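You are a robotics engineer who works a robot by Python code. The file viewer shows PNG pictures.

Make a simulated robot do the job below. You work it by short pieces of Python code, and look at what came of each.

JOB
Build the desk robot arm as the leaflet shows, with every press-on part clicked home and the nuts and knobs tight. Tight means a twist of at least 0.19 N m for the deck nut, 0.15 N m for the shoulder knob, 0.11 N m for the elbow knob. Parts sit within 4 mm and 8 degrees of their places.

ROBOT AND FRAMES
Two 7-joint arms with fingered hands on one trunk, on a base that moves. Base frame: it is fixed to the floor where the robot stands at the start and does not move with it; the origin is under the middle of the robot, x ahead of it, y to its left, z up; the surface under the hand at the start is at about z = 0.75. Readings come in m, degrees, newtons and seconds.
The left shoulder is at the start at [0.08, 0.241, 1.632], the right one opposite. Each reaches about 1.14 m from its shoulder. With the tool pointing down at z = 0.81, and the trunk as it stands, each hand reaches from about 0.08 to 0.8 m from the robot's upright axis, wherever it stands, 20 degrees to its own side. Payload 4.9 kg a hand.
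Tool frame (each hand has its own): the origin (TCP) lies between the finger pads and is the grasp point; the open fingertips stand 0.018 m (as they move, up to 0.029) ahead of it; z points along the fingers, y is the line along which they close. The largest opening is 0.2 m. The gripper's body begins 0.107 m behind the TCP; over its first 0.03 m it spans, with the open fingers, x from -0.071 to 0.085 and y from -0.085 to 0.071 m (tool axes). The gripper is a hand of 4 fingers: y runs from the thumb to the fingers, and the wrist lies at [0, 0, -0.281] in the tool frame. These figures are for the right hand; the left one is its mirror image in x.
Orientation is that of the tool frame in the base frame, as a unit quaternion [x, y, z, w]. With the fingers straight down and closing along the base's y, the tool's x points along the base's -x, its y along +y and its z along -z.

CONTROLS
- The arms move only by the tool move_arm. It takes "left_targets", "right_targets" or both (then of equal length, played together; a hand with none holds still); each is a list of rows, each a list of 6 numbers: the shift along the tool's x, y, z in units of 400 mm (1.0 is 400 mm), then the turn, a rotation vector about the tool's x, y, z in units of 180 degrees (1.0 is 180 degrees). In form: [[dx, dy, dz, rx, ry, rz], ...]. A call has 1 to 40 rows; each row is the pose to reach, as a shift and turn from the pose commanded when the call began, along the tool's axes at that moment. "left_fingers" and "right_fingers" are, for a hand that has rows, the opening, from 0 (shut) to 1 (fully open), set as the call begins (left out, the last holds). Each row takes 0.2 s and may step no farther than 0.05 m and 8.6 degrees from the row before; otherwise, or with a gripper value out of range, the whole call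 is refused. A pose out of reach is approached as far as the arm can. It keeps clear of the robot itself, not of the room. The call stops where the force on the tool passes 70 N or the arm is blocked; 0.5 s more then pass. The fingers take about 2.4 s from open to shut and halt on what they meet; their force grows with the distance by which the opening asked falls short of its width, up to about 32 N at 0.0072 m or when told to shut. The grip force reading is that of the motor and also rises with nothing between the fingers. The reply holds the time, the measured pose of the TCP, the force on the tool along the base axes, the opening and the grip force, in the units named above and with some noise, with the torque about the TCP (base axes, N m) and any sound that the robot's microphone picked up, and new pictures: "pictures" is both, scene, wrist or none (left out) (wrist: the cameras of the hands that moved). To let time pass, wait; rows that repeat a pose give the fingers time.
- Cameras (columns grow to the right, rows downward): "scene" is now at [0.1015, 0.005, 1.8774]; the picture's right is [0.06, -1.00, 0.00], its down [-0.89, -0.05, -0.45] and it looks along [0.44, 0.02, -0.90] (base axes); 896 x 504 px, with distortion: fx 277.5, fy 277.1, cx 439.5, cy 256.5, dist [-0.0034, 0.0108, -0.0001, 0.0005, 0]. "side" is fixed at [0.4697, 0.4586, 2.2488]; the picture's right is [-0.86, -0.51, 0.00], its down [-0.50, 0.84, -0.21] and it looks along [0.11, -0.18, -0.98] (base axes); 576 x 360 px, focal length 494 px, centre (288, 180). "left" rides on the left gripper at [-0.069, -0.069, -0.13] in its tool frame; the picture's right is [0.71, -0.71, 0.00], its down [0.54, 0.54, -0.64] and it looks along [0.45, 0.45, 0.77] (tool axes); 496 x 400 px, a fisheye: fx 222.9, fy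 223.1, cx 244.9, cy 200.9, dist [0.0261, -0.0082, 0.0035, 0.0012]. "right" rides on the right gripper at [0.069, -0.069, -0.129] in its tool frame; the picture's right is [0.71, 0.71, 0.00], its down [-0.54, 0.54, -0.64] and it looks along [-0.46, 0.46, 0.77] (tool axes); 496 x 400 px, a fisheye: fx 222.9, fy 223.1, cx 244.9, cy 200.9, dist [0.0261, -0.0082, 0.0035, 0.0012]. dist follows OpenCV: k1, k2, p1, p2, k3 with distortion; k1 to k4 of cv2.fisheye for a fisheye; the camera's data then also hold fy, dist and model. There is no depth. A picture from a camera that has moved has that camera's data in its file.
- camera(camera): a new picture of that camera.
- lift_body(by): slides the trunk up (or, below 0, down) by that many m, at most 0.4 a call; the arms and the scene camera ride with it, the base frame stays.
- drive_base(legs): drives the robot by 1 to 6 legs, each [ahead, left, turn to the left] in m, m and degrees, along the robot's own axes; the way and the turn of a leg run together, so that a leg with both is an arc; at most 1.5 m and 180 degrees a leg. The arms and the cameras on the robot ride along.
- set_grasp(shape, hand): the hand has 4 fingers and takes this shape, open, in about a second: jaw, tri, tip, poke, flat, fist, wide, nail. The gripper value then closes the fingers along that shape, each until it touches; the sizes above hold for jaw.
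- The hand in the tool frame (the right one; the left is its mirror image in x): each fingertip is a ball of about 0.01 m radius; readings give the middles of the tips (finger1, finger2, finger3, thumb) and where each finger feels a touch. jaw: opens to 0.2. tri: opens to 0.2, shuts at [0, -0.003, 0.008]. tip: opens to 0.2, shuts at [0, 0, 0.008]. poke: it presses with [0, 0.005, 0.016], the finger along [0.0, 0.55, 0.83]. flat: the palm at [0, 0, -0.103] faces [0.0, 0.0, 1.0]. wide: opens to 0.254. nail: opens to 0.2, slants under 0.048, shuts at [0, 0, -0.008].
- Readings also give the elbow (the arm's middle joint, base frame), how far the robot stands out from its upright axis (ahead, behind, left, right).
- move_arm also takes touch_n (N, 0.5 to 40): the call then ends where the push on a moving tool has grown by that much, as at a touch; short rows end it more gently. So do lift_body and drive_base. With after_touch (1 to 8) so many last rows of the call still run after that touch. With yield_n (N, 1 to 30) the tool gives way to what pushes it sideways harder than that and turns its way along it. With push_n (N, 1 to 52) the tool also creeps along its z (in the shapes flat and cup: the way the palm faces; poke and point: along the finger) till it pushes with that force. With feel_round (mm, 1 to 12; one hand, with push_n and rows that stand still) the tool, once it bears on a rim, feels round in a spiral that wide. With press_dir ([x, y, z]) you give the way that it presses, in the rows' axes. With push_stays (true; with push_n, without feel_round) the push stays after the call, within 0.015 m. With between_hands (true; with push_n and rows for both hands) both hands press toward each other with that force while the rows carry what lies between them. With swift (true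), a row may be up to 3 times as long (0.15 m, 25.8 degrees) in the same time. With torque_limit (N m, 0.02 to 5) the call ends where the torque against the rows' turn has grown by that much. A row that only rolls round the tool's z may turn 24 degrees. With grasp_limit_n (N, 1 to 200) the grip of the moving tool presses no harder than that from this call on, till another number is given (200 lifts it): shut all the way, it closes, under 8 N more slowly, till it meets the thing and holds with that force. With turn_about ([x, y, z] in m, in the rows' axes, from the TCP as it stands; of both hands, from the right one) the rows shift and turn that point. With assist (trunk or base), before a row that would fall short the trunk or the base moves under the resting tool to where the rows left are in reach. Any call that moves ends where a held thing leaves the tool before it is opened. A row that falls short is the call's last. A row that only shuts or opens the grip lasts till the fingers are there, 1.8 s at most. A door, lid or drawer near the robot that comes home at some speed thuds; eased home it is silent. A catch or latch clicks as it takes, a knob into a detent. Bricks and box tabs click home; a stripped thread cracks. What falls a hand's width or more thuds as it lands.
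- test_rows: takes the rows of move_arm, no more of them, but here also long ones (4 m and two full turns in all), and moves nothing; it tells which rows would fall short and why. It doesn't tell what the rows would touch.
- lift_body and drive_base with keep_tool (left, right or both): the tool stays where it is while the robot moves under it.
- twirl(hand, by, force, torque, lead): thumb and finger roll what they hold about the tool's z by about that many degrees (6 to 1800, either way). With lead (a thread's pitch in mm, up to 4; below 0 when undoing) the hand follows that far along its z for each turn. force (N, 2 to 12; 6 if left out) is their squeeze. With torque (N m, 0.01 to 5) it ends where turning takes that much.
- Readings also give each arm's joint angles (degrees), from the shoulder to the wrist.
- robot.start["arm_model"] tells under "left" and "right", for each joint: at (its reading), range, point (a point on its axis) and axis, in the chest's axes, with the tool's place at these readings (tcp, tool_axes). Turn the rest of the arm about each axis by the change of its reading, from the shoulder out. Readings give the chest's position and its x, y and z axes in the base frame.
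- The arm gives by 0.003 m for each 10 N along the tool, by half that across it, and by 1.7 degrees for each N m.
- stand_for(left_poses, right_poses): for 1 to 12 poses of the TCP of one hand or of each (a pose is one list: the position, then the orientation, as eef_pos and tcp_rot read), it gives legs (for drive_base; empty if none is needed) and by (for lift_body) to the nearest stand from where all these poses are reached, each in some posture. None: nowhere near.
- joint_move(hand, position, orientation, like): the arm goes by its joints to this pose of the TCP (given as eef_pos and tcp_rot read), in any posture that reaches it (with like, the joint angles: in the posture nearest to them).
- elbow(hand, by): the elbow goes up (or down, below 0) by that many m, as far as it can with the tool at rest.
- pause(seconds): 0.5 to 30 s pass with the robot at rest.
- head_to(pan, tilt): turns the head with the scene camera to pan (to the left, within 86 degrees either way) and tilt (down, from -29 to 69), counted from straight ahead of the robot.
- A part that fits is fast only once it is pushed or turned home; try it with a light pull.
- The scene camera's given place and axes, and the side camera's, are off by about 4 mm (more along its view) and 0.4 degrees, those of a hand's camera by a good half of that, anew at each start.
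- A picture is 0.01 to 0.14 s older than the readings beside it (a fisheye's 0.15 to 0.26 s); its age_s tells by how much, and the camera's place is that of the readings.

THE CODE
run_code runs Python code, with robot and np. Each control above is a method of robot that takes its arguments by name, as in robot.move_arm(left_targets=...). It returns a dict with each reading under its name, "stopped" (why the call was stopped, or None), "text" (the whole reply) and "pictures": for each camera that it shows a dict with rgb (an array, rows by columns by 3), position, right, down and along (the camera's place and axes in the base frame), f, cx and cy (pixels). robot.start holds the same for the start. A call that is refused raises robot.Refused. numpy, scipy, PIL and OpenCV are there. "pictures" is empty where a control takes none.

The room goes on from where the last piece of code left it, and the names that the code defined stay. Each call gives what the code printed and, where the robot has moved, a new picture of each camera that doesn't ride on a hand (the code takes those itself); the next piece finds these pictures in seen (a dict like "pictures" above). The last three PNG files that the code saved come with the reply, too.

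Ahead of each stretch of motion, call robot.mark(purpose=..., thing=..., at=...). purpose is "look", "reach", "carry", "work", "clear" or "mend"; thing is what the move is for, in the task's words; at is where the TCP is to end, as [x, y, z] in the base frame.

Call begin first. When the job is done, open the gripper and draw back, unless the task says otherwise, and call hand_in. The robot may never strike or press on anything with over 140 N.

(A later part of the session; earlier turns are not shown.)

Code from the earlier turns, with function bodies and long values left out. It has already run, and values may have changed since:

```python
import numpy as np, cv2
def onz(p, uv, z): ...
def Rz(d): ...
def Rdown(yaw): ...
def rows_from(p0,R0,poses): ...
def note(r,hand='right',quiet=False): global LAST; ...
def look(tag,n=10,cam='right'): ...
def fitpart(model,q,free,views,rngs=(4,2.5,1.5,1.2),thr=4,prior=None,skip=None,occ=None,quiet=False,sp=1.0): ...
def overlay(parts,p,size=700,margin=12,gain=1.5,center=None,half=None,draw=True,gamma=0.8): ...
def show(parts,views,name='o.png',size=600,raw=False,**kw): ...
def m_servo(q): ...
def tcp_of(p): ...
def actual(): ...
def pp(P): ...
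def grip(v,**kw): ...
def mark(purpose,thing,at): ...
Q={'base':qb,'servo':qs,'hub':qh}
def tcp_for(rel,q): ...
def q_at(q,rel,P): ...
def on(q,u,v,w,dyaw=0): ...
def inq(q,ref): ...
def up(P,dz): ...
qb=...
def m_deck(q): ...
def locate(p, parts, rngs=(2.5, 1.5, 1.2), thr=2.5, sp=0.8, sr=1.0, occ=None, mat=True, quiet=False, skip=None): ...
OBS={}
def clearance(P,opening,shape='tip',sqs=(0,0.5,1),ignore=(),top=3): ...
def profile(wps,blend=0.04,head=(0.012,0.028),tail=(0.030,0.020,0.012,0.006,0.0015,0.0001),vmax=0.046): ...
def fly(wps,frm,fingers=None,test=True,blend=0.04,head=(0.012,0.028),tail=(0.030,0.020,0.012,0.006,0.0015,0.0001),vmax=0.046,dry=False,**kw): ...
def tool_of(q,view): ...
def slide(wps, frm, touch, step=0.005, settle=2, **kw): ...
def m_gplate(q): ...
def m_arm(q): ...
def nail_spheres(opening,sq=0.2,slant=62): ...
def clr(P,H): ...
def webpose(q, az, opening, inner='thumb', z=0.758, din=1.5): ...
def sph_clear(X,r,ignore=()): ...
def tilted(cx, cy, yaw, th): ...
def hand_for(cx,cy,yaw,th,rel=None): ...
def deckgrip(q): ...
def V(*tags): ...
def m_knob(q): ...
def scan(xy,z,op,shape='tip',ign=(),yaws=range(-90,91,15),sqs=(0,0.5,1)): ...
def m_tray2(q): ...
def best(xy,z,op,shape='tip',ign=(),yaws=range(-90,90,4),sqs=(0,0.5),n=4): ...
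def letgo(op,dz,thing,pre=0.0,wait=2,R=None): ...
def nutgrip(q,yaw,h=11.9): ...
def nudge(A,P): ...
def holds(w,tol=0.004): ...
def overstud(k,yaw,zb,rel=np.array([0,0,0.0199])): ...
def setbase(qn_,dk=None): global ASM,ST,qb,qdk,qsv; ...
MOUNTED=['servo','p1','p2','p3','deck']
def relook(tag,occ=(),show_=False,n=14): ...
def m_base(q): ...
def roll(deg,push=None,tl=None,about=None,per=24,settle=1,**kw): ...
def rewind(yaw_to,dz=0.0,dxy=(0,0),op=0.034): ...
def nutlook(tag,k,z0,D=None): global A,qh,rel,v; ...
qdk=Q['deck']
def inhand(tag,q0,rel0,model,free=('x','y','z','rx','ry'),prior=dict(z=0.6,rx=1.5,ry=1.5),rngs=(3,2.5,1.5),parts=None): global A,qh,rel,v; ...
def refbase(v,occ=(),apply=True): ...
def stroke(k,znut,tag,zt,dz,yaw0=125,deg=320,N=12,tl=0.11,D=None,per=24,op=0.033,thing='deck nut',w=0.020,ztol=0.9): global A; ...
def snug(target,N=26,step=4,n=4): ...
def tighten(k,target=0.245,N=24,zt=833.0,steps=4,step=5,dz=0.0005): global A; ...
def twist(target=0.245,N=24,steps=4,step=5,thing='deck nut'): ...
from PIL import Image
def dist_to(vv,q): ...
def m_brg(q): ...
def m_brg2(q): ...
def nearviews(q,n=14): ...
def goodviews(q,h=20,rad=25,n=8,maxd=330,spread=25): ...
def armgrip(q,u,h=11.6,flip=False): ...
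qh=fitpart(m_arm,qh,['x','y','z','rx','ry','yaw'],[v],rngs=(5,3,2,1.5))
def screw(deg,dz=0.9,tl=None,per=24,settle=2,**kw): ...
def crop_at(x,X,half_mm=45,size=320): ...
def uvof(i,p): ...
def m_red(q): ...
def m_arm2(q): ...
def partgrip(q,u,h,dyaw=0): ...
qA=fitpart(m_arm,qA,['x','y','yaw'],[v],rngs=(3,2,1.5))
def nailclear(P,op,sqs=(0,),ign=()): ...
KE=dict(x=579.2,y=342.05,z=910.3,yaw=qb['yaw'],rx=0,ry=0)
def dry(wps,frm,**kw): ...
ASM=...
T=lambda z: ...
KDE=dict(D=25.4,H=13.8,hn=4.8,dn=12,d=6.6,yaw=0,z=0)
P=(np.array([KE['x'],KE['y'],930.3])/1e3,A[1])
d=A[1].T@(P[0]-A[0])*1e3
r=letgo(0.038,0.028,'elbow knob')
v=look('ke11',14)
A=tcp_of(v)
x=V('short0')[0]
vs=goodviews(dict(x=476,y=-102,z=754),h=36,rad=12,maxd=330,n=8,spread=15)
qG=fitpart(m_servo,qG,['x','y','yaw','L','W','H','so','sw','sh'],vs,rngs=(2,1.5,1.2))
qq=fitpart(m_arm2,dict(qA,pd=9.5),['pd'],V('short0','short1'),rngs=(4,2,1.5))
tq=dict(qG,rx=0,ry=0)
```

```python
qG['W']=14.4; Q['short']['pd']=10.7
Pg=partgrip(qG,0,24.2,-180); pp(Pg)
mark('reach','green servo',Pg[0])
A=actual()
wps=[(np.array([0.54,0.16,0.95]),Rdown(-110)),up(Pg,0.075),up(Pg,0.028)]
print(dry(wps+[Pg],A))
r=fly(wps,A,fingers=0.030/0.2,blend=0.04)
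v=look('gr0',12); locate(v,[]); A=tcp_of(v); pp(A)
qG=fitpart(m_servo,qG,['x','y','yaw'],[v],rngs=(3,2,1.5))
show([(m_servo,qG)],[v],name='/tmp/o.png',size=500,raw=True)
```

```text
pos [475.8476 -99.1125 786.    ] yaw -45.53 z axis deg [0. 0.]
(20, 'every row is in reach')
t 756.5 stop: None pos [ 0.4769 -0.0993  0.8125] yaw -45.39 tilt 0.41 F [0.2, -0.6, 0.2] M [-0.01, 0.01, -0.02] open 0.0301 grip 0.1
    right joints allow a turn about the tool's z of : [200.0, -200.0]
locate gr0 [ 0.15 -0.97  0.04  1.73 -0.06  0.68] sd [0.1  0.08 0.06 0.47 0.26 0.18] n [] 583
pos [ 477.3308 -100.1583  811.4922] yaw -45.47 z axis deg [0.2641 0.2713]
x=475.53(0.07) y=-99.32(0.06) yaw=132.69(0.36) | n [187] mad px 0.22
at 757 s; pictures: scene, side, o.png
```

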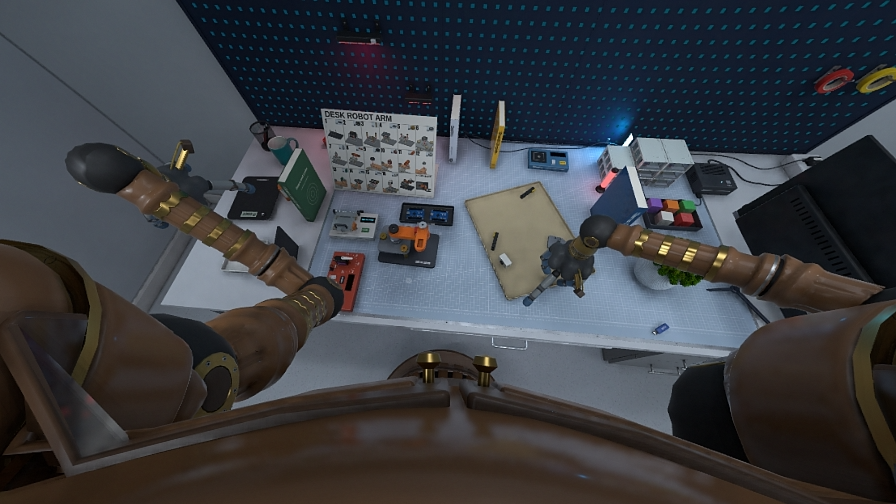

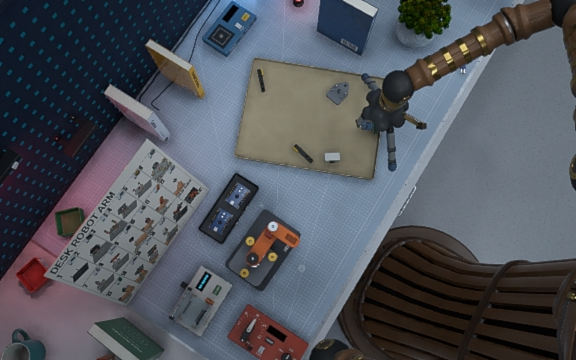

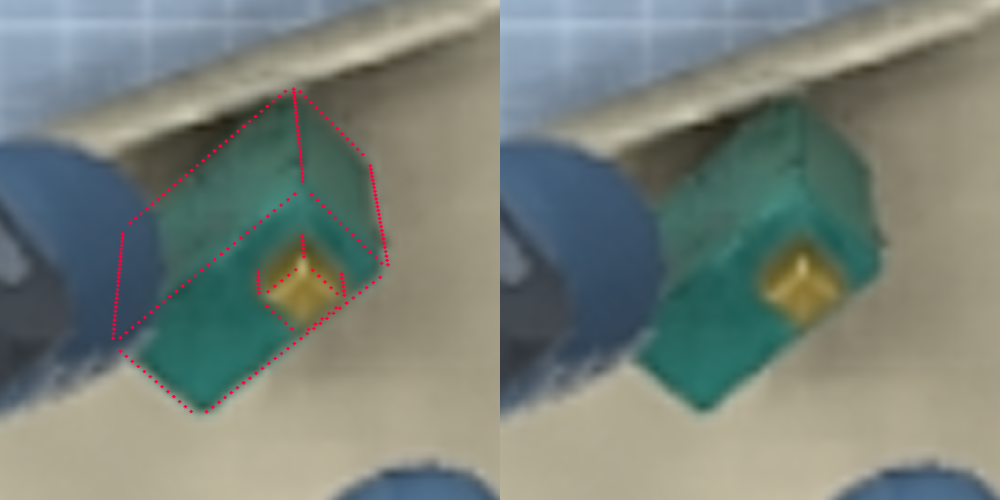

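```python
qG=fitpart(m_servo,qG,['x','y','yaw','L','W','H','so','sw','sh'],vs+[v],rngs=(2,1.5,1.2))
Pg=partgrip(qG,0,24.0,-180)
r=slide([up(Pg,0.021),up(Pg,0.001),Pg,Pg],A,3.0,step=0.005)
v=look('gr1',12); locate(v,[(m_servo,qG)]); A=tcp_of(v); pp(A); print(Pg[1].T@(Pg[0]-A[0])*1e3, LAST['right_force'])
```

```text
x=475.70(0.02) y=-99.32(0.02) yaw=134.07(0.11) L=29.63(0.04) W=13.52(0.04) H=27.46(0.04) so=7.77(0.04) sw=6.72(0.05) sh=7.46(0.10) | n [197, 201, 230, 225, 231, 225, 181] mad px 0.19
t 758.5 stop: None pos [ 0.4737 -0.098   0.785 ] yaw -46.05 tilt 0.11 F [0.0, -0.1, -0.7] M [0.0, -0.01, -0.01] open 0.0301 grip 0.1
    right joints allow a turn about the tool's z of : [200.0, -200.0]
locate gr1 [-0.79  0.38  1.85  2.21 -0.31 -0.14] sd [0.09 0.07 0.07 0.47 0.26 0.15] n [200] 498
pos [474.7996 -97.9408 787.0659] yaw -46.02 z axis deg [-0.1668 -0.1652]
[-1.6141 -0.3122  1.2659] [0.0, -0.1, -0.7]
at 759 s; pictures: scene, side
```

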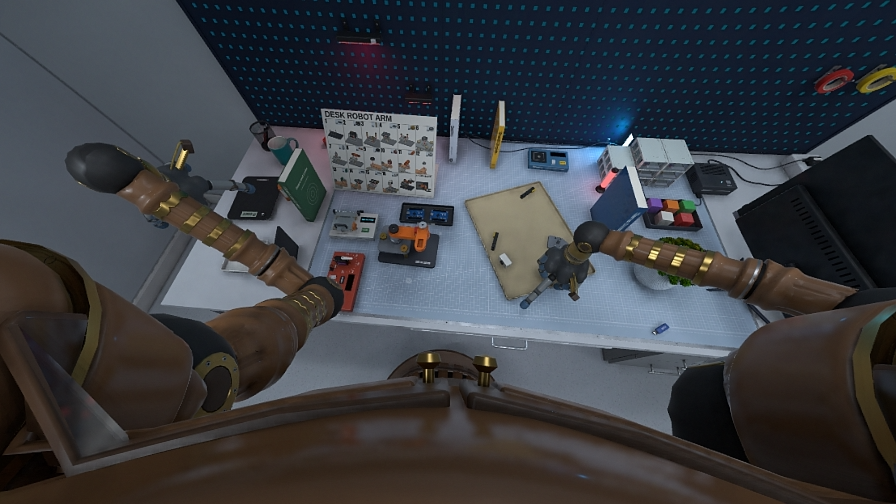

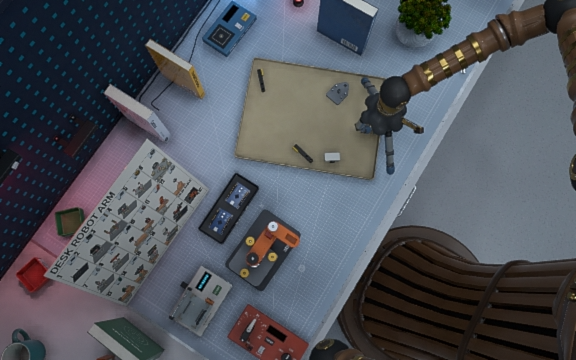

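```python
row=[-1.4/400,-0.3/400,1.6/400,0,0,0]
r=robot.move_arm(right_targets=[row,row,row],right_fingers=0.0,grasp_limit_n=12); note(r)
if not (r['right_touch'][1] and r['right_touch'][3]): r=grip(0.0,grasp_limit_n=12)
holds(0.012,0.005)
q0=dict(qG,rx=0,ry=0); rel0=(np.array([0,0,0.032]),Pg[1].T@Rz(qG['yaw']))
tq=dict(qG,rx=0,ry=0); tq.update(on(Q['short'],57.36,0,12.68-10.7)); print(tq)
Pp=tcp_for(rel0,dict(tq,z=915.5)); pp(Pp)
mark('carry','green servo',up(Pp,-0.016)[0])
A=actual()
wps=[up(A,0.06),(np.array([0.50,0.12,0.955]),Rdown(-22)),up(Pp,0.02),Pp]
r=fly(wps,A,head=(0.004,0.012,0.025),blend=0.02)
ASM=[(m_base,qb),(m_deck,qdk)]+[(m_knob,Q[k]) for k in ('n1','n2','n3','knobS','knobE')]+[(m_arm,Q['long']),(m_red,Q['red']),(m_arm,Q['short'])]
inhand('gr2',q0,rel0,m_servo,free=('x','y','z','rx','ry','yaw'),prior=dict(z=0.5,rx=1.5,ry=1.5,yaw=1.5),parts=ASM)
print(inq(qh,tq))
show([(m_servo,qh),(m_arm,Q['short'])],[v],name='/tmp/o.png',size=800,raw=True)
```

```text
t 759.6 stop: None pos [ 0.4776 -0.1     0.7839] yaw -46.05 tilt 0.23 F [-0.6, -0.5, 0.2] M [0.01, 0.01, 0.0] open 0.012 grip 0.1
    left_mean force : [0.09, 0.35, 0.03]
    right_mean force : [-0.71, 0.0, -0.1]
    right_touch : [None, [0.0012, 0.0023, 0.0086], None, [-0.0066, -0.0244, 0.0191]]
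    right joints allow a turn about the tool's z of : [200.0, -200.0]
{'x': np.float64(521.7208432316262), 'y': np.float64(345.27000708476635), 'z': np.float64(899.4201625969658), 'yaw': 177.03858041546, 'L': 29.628899197214015, 'W': 13.517670255096213, 'H': 27.458146318711368, 'so': 7.772270387361426, 'sw': 6.722918735944244, 'sh': 7.456805739147604, 'rx': 0, 'ry': 0}
pos [521.7208 345.27   947.5   ] yaw -2.96 z axis deg [0. 0.]
t 764.2 stop: None pos [0.5225 0.3427 0.9494] yaw -2.86 tilt 0.26 F [0.0, -0.1, -0.3] M [-0.01, -0.01, -0.02] open 0.012 grip 11.7
    right_touch : [None, [-0.0003, 0.002, 0.0076], None, [0.0001, -0.0129, 0.0075]]
    right joints allow a turn about the tool's z of : [180.0, -180.0]
locate gr2 [ 1.52  1.39 -0.58  0.16  3.31  1.07] sd [0.14 0.13 0.09 0.42 0.33 0.26] n [776, 227, 74, 89, 4, 40, 104, 84, 24, 156] 671
pos [522.3993 345.2716 948.3049] yaw -2.94 z axis deg [0.0475 0.0147]
x=525.58(0.24) y=345.06(0.56) z=916.27(0.29) rx=1.01(0.83) ry=-6.95(0.45) yaw=166.87(1.26) | n [74] mad px 0.35
in hand mm [-3.1581 -0.0569 32.0341] axis [ 6.8235 -1.3484] yaw rel 169.81
[ -3.8617   0.0096  16.8532 -10.1695]
at 764 s; pictures: scene, side, o.png
```

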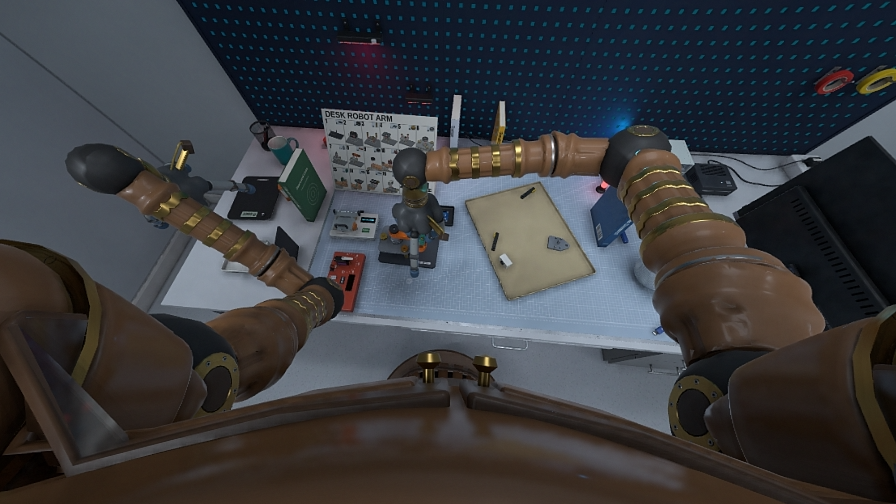

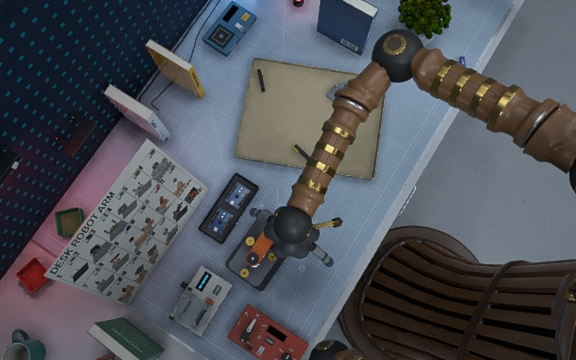

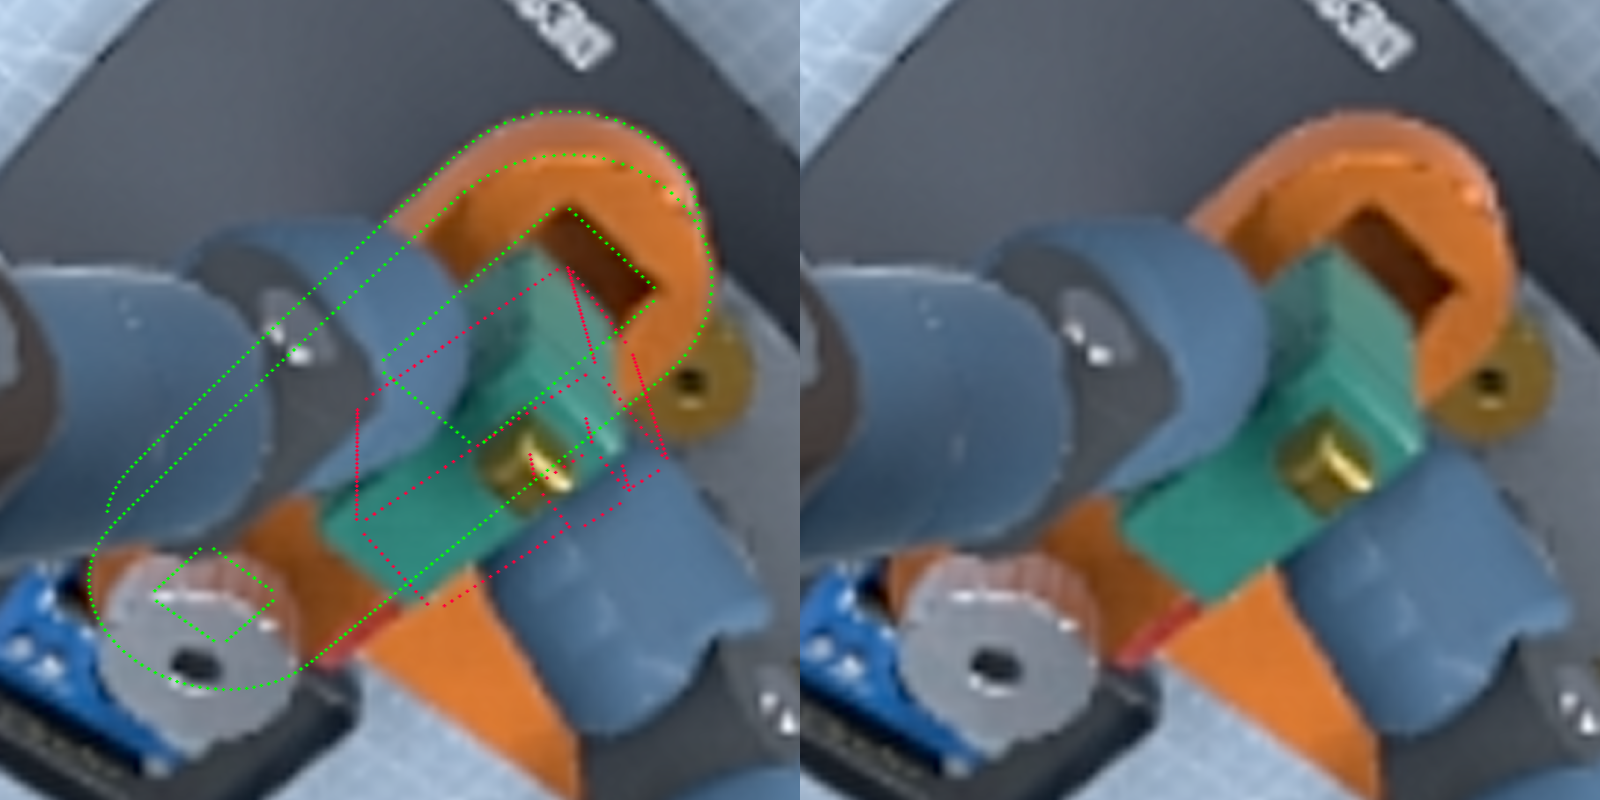

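```python
rel1=(np.array([-0.0015,-0.0054,0.031]),rel0[1])
qh=fitpart(m_servo,q_at(q0,rel1,A),['x','y','z','rx','ry','yaw'],[v],rngs=(4,3,2.5,1.5),prior=dict(z=0.7,rx=2,ry=2,yaw=2)); rel=tool_of(qh,v); print(inq(qh,tq))
show([(m_servo,qh)],[v],name='/tmp/o.png',size=700,raw=True)
```

```text
x=523.22(0.20) y=339.43(0.25) z=920.24(0.48) rx=1.43(0.29) ry=-1.34(0.21) yaw=175.00(0.28) | n [144] mad px 0.17
in hand mm [-1.0951 -5.8047 28.0652] axis [ 1.221  -1.4798] yaw rel 177.94
[-1.7975  5.7593 20.8187 -2.0412]
at 764 s; pictures: o.png
```

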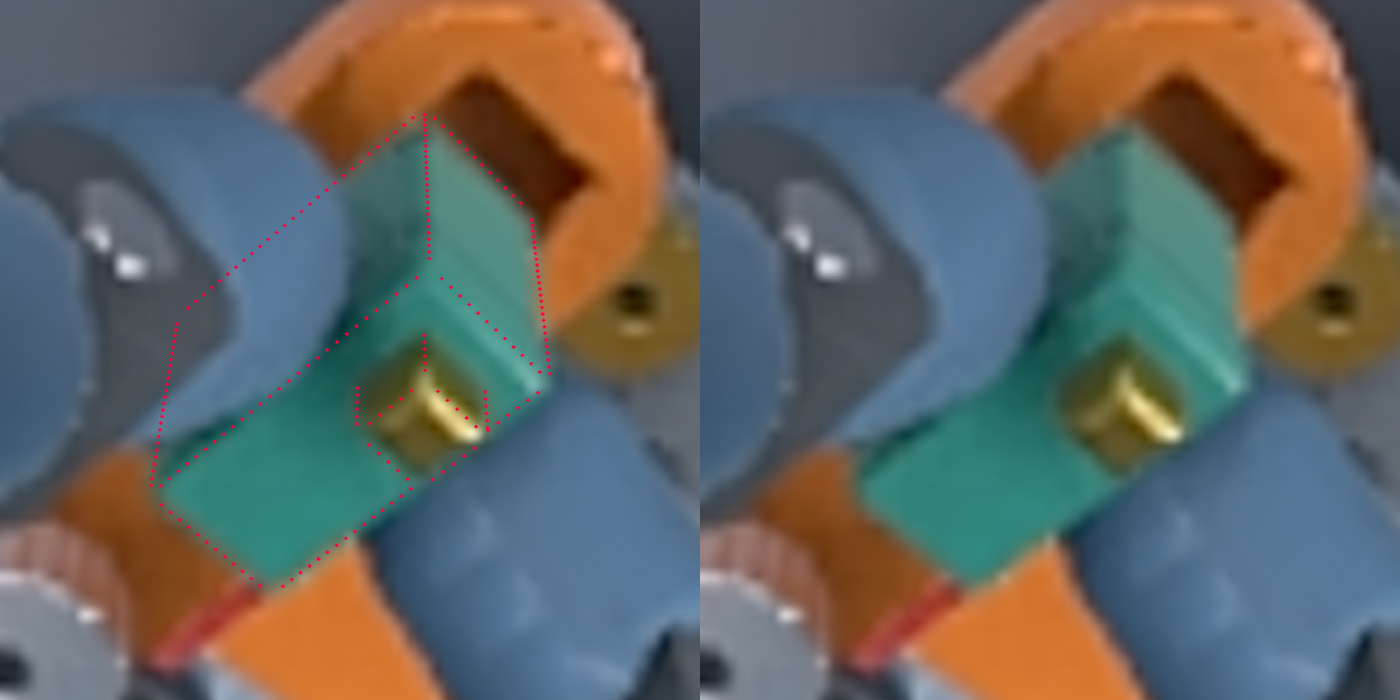

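```python
for zz in (28.5,29.5,30.5,31.5):
    qq=fitpart(m_servo,dict(qh,z=A[0][2]*1e3-zz,W=14.4),['x','y','rx','ry','yaw'],[v],rngs=(3,2.5,1.5),prior=dict(rx=1,ry=1,yaw=1)); tool_of(qq,v)
```

```text
x=523.48(0.08) y=339.49(0.11) rx=1.49(0.25) ry=-1.50(0.19) yaw=173.45(0.27) | n [148] mad px 0.16
in hand mm [-1.3558 -5.7252 28.4994] axis [ 1.3724 -1.55  ] yaw rel 176.39
x=523.87(0.09) y=339.95(0.12) rx=1.44(0.26) ry=-1.30(0.19) yaw=173.69(0.28) | n [149] mad px 0.17
in hand mm [-1.7137 -5.2433 29.4998] axis [ 1.1818 -1.4854] yaw rel 176.63
x=524.21(0.09) y=340.40(0.12) rx=1.34(0.26) ry=-1.12(0.19) yaw=174.05(0.29) | n [146] mad px 0.18
in hand mm [-2.0382 -4.7826 30.5002] axis [ 0.9988 -1.3776] yaw rel 177.00
x=524.56(0.09) y=340.85(0.13) rx=1.28(0.27) ry=-0.97(0.19) yaw=174.39(0.27) | n [145] mad px 0.18
in hand mm [-2.3629 -4.3134 31.5007] axis [ 0.8563 -1.3063] yaw rel 177.33
at 764 s; pictures: none, as the robot has not moved
```

```python
qq=fitpart(m_servo,dict(qh,z=A[0][2]*1e3-30.0,W=14.0),['x','y','rx','ry','yaw'],[v],rngs=(3,2.5,1.5),prior=dict(rx=1,ry=1,yaw=1)); relx=tool_of(qq,v); q0=dict(qq)
T=lambda z: tcp_for(relx,dict(tq,z=z))
P=T(912.6)
r=robot.move_arm(right_targets=rows_from(A[0],A[1],[((A[0]+P[0])/2+[0,0,0.001],P[1]),P,P,P])); note(r)
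inhand('gr3',q0,relx,m_servo,free=('x','y','rx','ry','yaw'),prior=dict(rx=1,ry=1,yaw=1),parts=ASM)
print(inq(qh,tq))
show([(m_servo,qh),(m_arm,Q['short'])],[v],name='/tmp/o.png',size=800,raw=True)
```

```text
x=524.00(0.08) y=340.29(0.12) rx=1.41(0.25) ry=-1.13(0.18) yaw=174.80(0.25) | n [143] mad px 0.15
in hand mm [-1.83   -4.9006 30.    ] axis [ 1.0123 -1.4476] yaw rel 177.74
t 765.1 stop: None pos [0.5207 0.3506 0.9443] yaw -0.69 tilt 1.97 F [0.8, 0.8, -0.6] M [0.01, -0.01, 0.01] open 0.012 grip 12.1
    left_mean force : [-0.42, 0.21, -0.25]
    right_mean force : [0.18, -0.57, -0.08]
    right_touch : [None, [0.0001, 0.0015, 0.0074], None, [-0.0004, -0.0136, 0.007]]
    right joints allow a turn about the tool's z of : [190.0, -180.0]
locate gr3 [ 0.   -1.12  0.04  0.75  2.53  1.14] sd [0.12 0.13 0.09 0.39 0.28 0.24] n [771, 229, 23, 79, 6, 95, 116, 59, 35, 150] 756
pos [519.8558 349.8115 943.6279] yaw -0.67 z axis deg [-1.3748 -1.5115]
x=520.98(0.08) y=343.92(0.12) rx=-0.41(0.29) ry=0.33(0.19) yaw=177.26(0.26) | n [143] mad px 0.17
in hand mm [-1.898  -5.0826 30.0033] axis [ 1.0369 -1.1128] yaw rel 177.93
[ 0.6742  1.3898 14.314   0.225 ]
at 765 s; pictures: scene, side, o.png
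```

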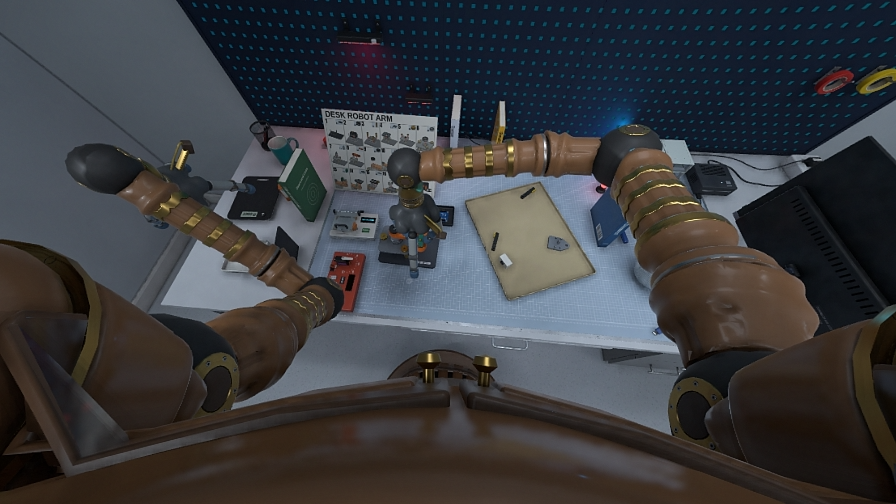

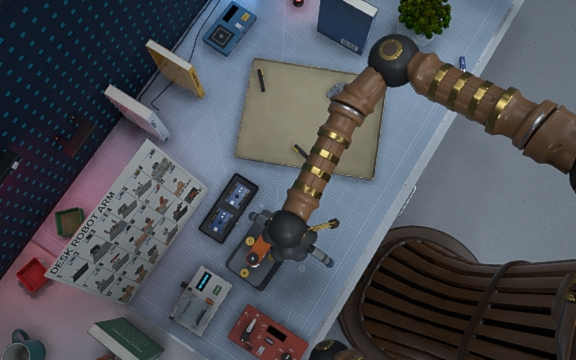

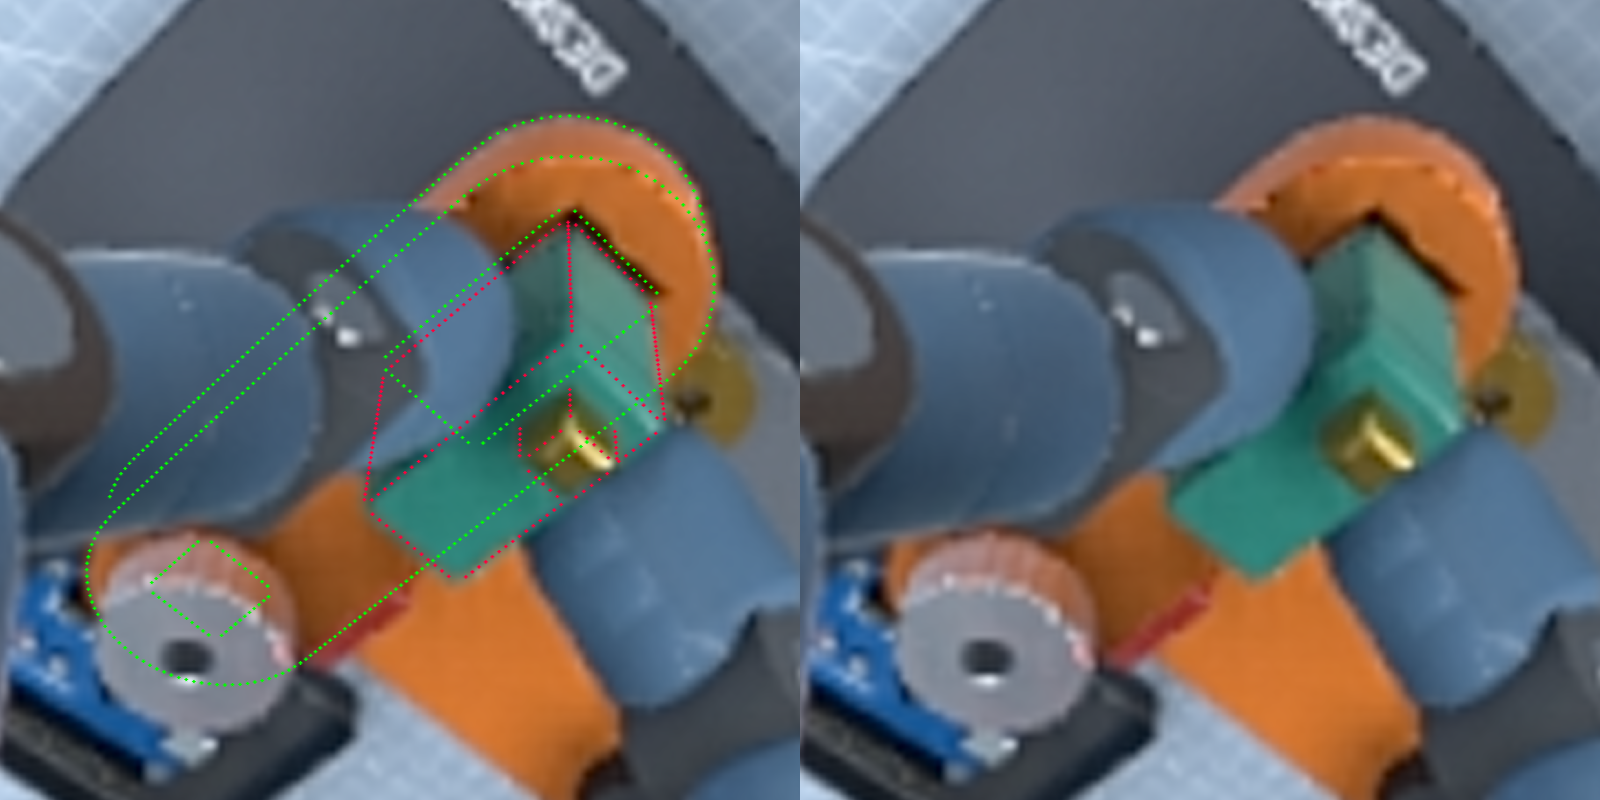

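```python
relx=rel
T=lambda z: tcp_for(relx,dict(tq,z=z))
r=slide([T(912.5),T(897.5)],A,4.0,step=0.003)
inhand('gr4',q0,relx,m_servo,free=('x','y','rx','ry','yaw'),prior=dict(rx=1,ry=1,yaw=1),parts=ASM)
print(inq(qh,tq))
show([(m_servo,qh),(m_arm,Q['short'])],[v],name='/tmp/o.png',size=800,raw=True)
```

```text
t 766.7 stop: stopped in row 5 (right hand): the force on the tool changed by as much as was asked; the commanded pose now lies on the row's line, as far along as the tool got pos [0.5188 0.3498 0.9376] yaw -0.69 tilt 1.40 F [-0.1, 0.0, 1.7] M [0.02, -0.02, 0.01] open 0.0125 grip 12.2
    right_touch : [None, [0.001, 0.0022, 0.0072], None, [-0.0013, -0.0125, 0.0069]]
    right joints allow a turn about the tool's z of : [190.0, -180.0]
    stopped in row 5 (right hand) : the force on the tool changed by as much as was asked; the commanded pose now lies on the row's line, as far along as the tool got
locate gr4 [ 0.86 -0.7   1.    1.29  2.87  0.21] sd [0.12 0.13 0.09 0.4  0.27 0.24] n [754, 229, 27, 70, 93, 115, 61, 34, 148] 727
pos [520.4293 350.7317 937.8141] yaw -0.69 z axis deg [-0.9034 -1.0201]
x=522.38(0.15) y=344.40(0.12) rx=-2.34(0.27) ry=-1.34(0.32) yaw=176.23(0.29) | n [141] mad px 0.24
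in hand mm [-2.4946 -5.7705 30.0064] axis [2.2599 1.2937] yaw rel 176.92
[-0.705   0.8368  8.4611 -0.8129]
at 767 s; pictures: scene, side, o.png
```

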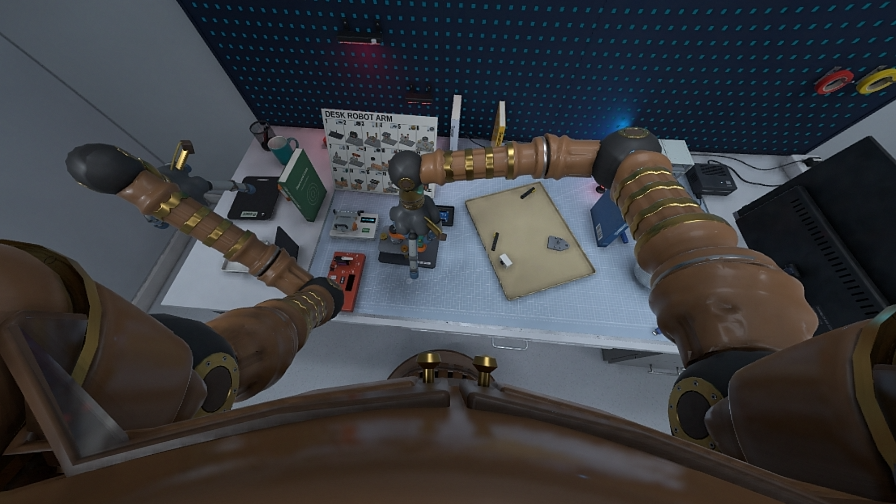

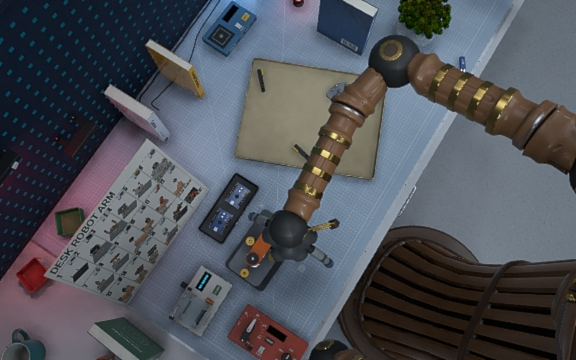

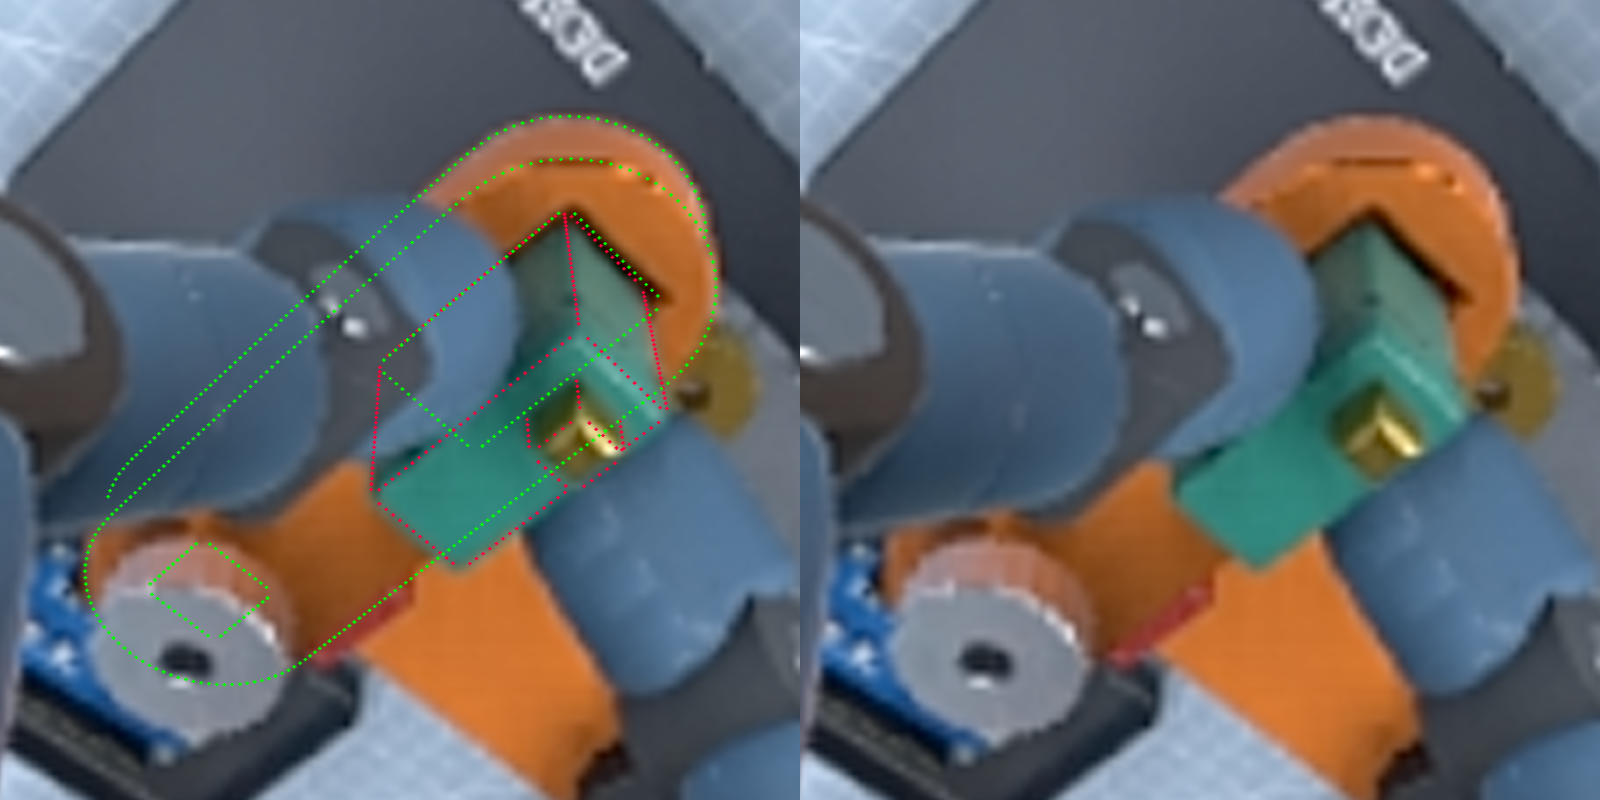

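```python
for zz in (910.1,909.3):
    qq=fitpart(m_servo,dict(qh,z=zz,W=14.4),['x','y','rx','ry','yaw'],[v],rngs=(3,2.5,1.5),prior=dict(rx=1,ry=1,yaw=1)); tool_of(qq,v); print(inq(qq,tq))
c=on(tq,14.8,7.2,10.7); X=np.array([c['x'],c['y'],c['z']])
ims=[crop_at(x,X,half_mm=16,size=700)[0] for x in V('gr3','gr4')]
Image.fromarray(np.hstack(ims)).save('/tmp/a.png')
```

```text
x=522.08(0.10) y=343.63(0.12) rx=-1.85(0.25) ry=-2.21(0.25) yaw=174.92(0.33) | n [142] mad px 0.24
in hand mm [-2.1709 -6.5849 27.8067] axis [3.1179 0.7939] yaw rel 175.61
[-0.4466  1.6222 10.6798 -2.1231]
x=522.40(0.09) y=343.95(0.12) rx=-1.98(0.26) ry=-2.12(0.24) yaw=175.00(0.32) | n [141] mad px 0.23
in hand mm [-2.4928 -6.2418 28.5957] axis [3.0294 0.9207] yaw rel 175.69
[-0.7429  1.2814  9.8798 -2.039 ]
at 767 s; pictures: a.png
```

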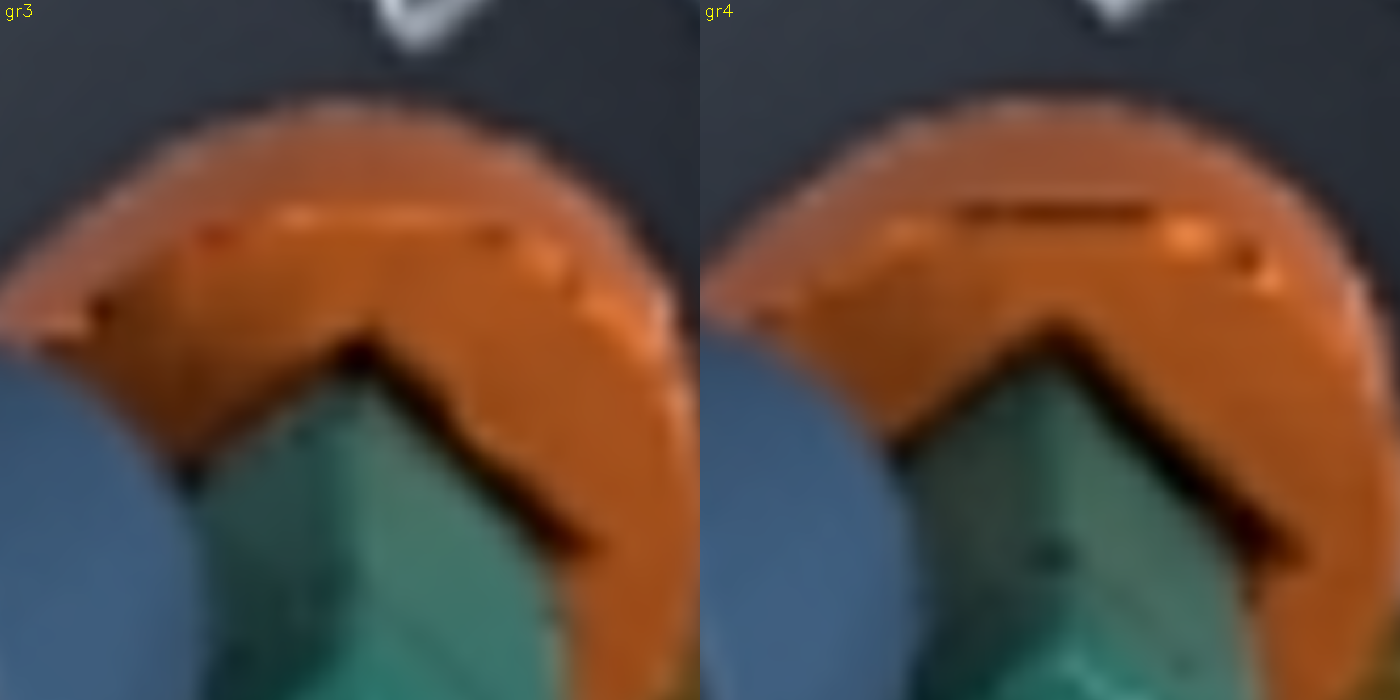

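```python
R2=Rz(1.5)@A[1]; piv=np.array([qq['x'],qq['y'],909.3])/1e3
p2=piv+Rz(1.5)@(A[0]-piv)+np.array([-0.0011,0.0008,0])
r=slide([(p2+[0,0,0.0010],R2),(p2+[0,0,-0.0125],R2)],A,4.5,step=0.003)
relx=(np.array([-0.0022,-0.006,0.0286]),rel[1])
inhand('gr5',q0,relx,m_servo,free=('x','y','rx','ry','yaw'),prior=dict(rx=1,ry=1,yaw=1),parts=ASM)
print(inq(qh,tq))
ims=[crop_at(x,X,half_mm=20,size=700)[0] for x in V('gr4','gr5')]
Image.fromarray(np.hstack(ims)).save('/tmp/a.png')
```

```text
t 768.8 stop: stopped in row 7 (right hand): the force on the tool changed by as much as was asked; the commanded pose now lies on the row's line, as far along as the tool got pos [0.5191 0.3519 0.9294] yaw 0.34 tilt 1.40 F [0.9, 0.4, 2.4] M [-0.01, 0.0, 0.0] open 0.0123 grip 11.8
    right_touch : [None, [-0.001, 0.0033, 0.0084], None, [-0.0005, -0.013, 0.0068]]
    right joints allow a turn about the tool's z of : [190.0, -180.0]
    heard : snap
    stopped in row 7 (right hand) : the force on the tool changed by as much as was asked; the commanded pose now lies on the row's line, as far along as the tool got
locate gr5 [-0.07 -0.08  0.78  1.91  1.37  1.32] sd [0.12 0.13 0.08 0.4  0.28 0.25] n [735, 206, 3, 46, 123, 124, 65, 30, 155] 728
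pos [519.94   351.6064 928.825 ] yaw 0.33 z axis deg [-0.9137 -1.058 ]
x=522.85(0.14) y=346.64(0.27) rx=1.89(0.53) ry=-3.23(0.28) yaw=177.56(0.36) | n [142] mad px 0.28
in hand mm [-3.3388 -4.4585 28.5534] axis [ 4.1549 -2.9231] yaw rel 177.23
[-1.0561 -1.4267  0.8883  0.5182]
at 769 s; pictures: scene, side, a.png
```

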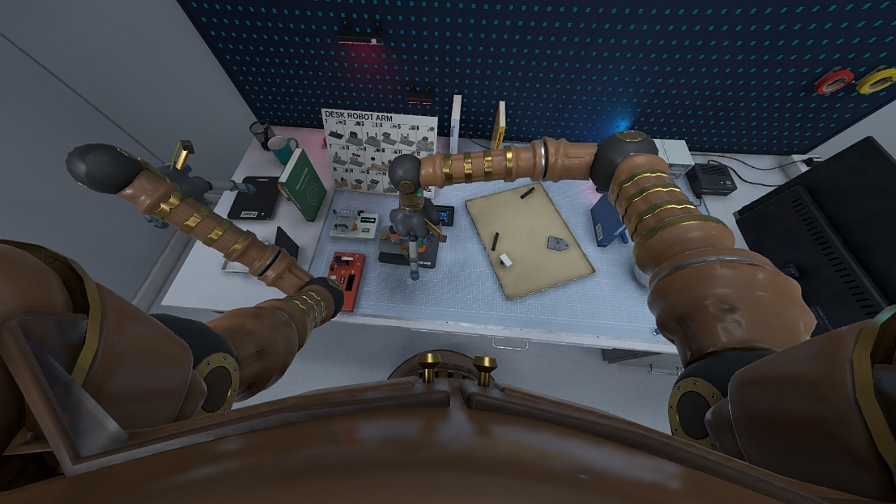

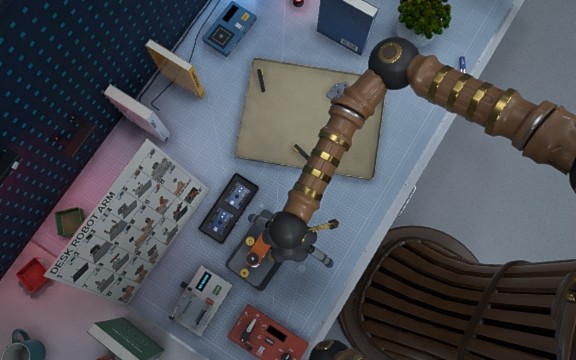

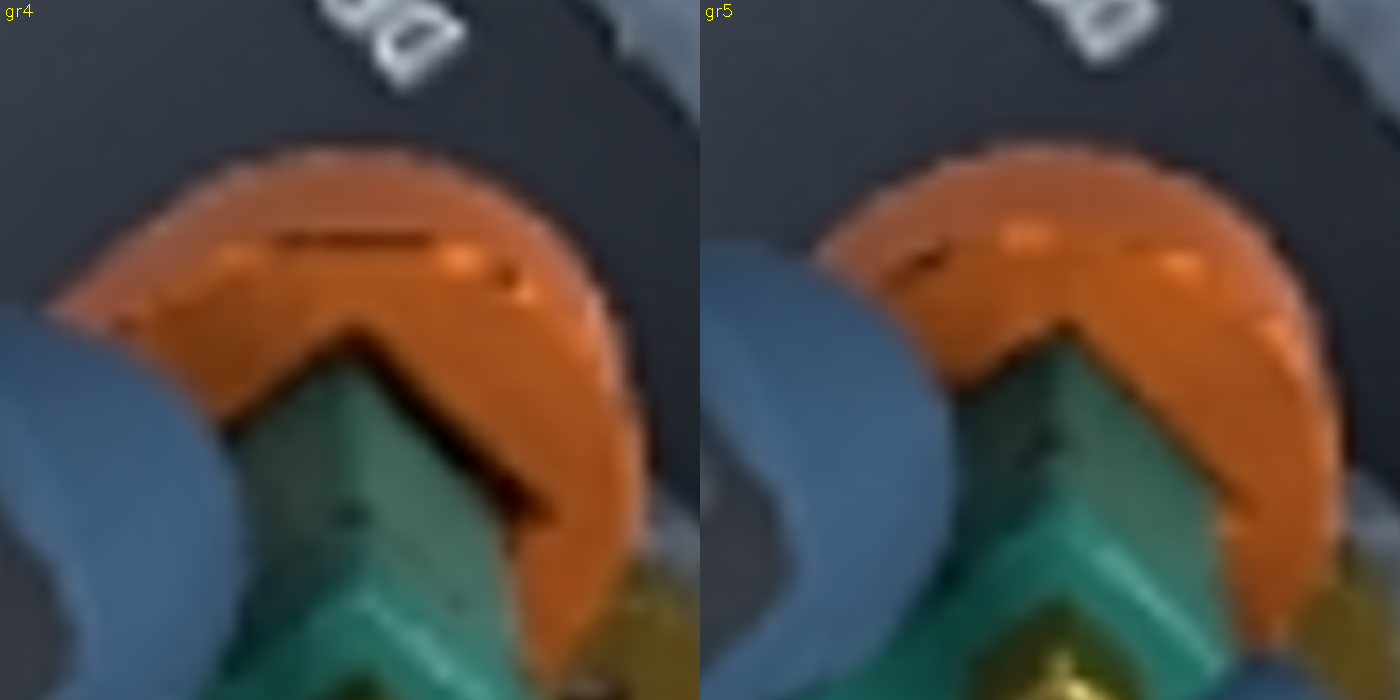

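```python
A=actual(); E=(A[0]+[0,0,0.034],Rdown(-3))
mark('clear','green servo',E[0])
poses=[up(A,0.0005)]*2+profile([A,E],head=(0.004,0.011,0.02),tail=(0.008,0.001),vmax=0.03)
r=robot.move_arm(right_targets=rows_from(A[0],A[1],poses),right_fingers=0.034/0.2); note(r)
Q['green']=dict(tq,W=14.4); OBS['green']=(m_servo,Q['green']); MOUNTED.append('green')
v=look('gr6',14); locate(v,ASM,occ=[(m_servo,Q['green'])]); 
q=fitpart(m_servo,Q['green'],['x','y','z','yaw'],[v],rngs=(3,2,1.5),prior=dict(z=0.5)); print(inq(q,tq))
qP=Q['gplate']; print(qP)
vs=goodviews(dict(x=633,y=-147,z=754),h=26,rad=34,maxd=300,n=8,spread=15)
qP=fitpart(m_gplate,dict(qP,z=753.8),['x','y','yaw'],vs,rngs=(2.5,1.5,1.2))
show([(m_gplate,qP)],vs[:4],name='/tmp/o.png',size=500,raw=True)
Image.fromarray(np.asarray(overlay([(m_servo,Q['green']),(m_arm,Q['short'])],v,size=800))).save('/tmp/a.png')
```

```text
t 771.5 stop: None pos [0.5197 0.35   0.9626] yaw -2.75 tilt 0.16 F [-0.9, 0.0, 0.2] M [-0.02, 0.06, -0.03] open 0.0347 grip 0.0
    right joints allow a turn about the tool's z of : [180.0, -180.0]
locate gr6 [ 0.22 -0.69 -0.01 -0.44  2.51  3.43] sd [0.14 0.13 0.09 0.41 0.28 0.26] n [833, 313, 126, 11, 80, 79, 137, 38, 204] 737
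x=527.69(0.41) y=351.94(0.42) z=884.07(1.10) yaw=179.41(0.49) | n [166] mad px 0.33
[ -5.619   -6.9744 -15.348    2.3696]
{'x': 626.3007618144136, 'y': -178.40365477327774, 'z': 754, 'yaw': 77.82848022874045, 'T': 7.772797410816587, 'L': 65.24857704440748, 'W': 53.47265926655239, 'us': 18.671976511006175, 'r': 12.103385245073703, 'sq': 7.99877306021087, 'pu': 31.667020306031922, 'pw': 7.183988502930604, 'ph': 18.411500177071236, 'nd': 3.168681487999148, 'nh': 9.03068069239548, 'n1': 22.76412805123835, 'n2': 40.852303876230856, 'nv': 19.060789078631398}
[('red3', 189), ('postA1', 191), ('red0', 227), ('nutA0', 259), ('servo0s', 261), ('deck14', 270), ('deck13', 273), ('deck8', 283)]
x=626.46(0.03) y=-178.44(0.02) yaw=77.93(0.04) | n [585, 584, 590, 594, 481, 272, 402, 425] mad px 0.27
at 772 s; pictures: scene, side, o.png, a.png
```

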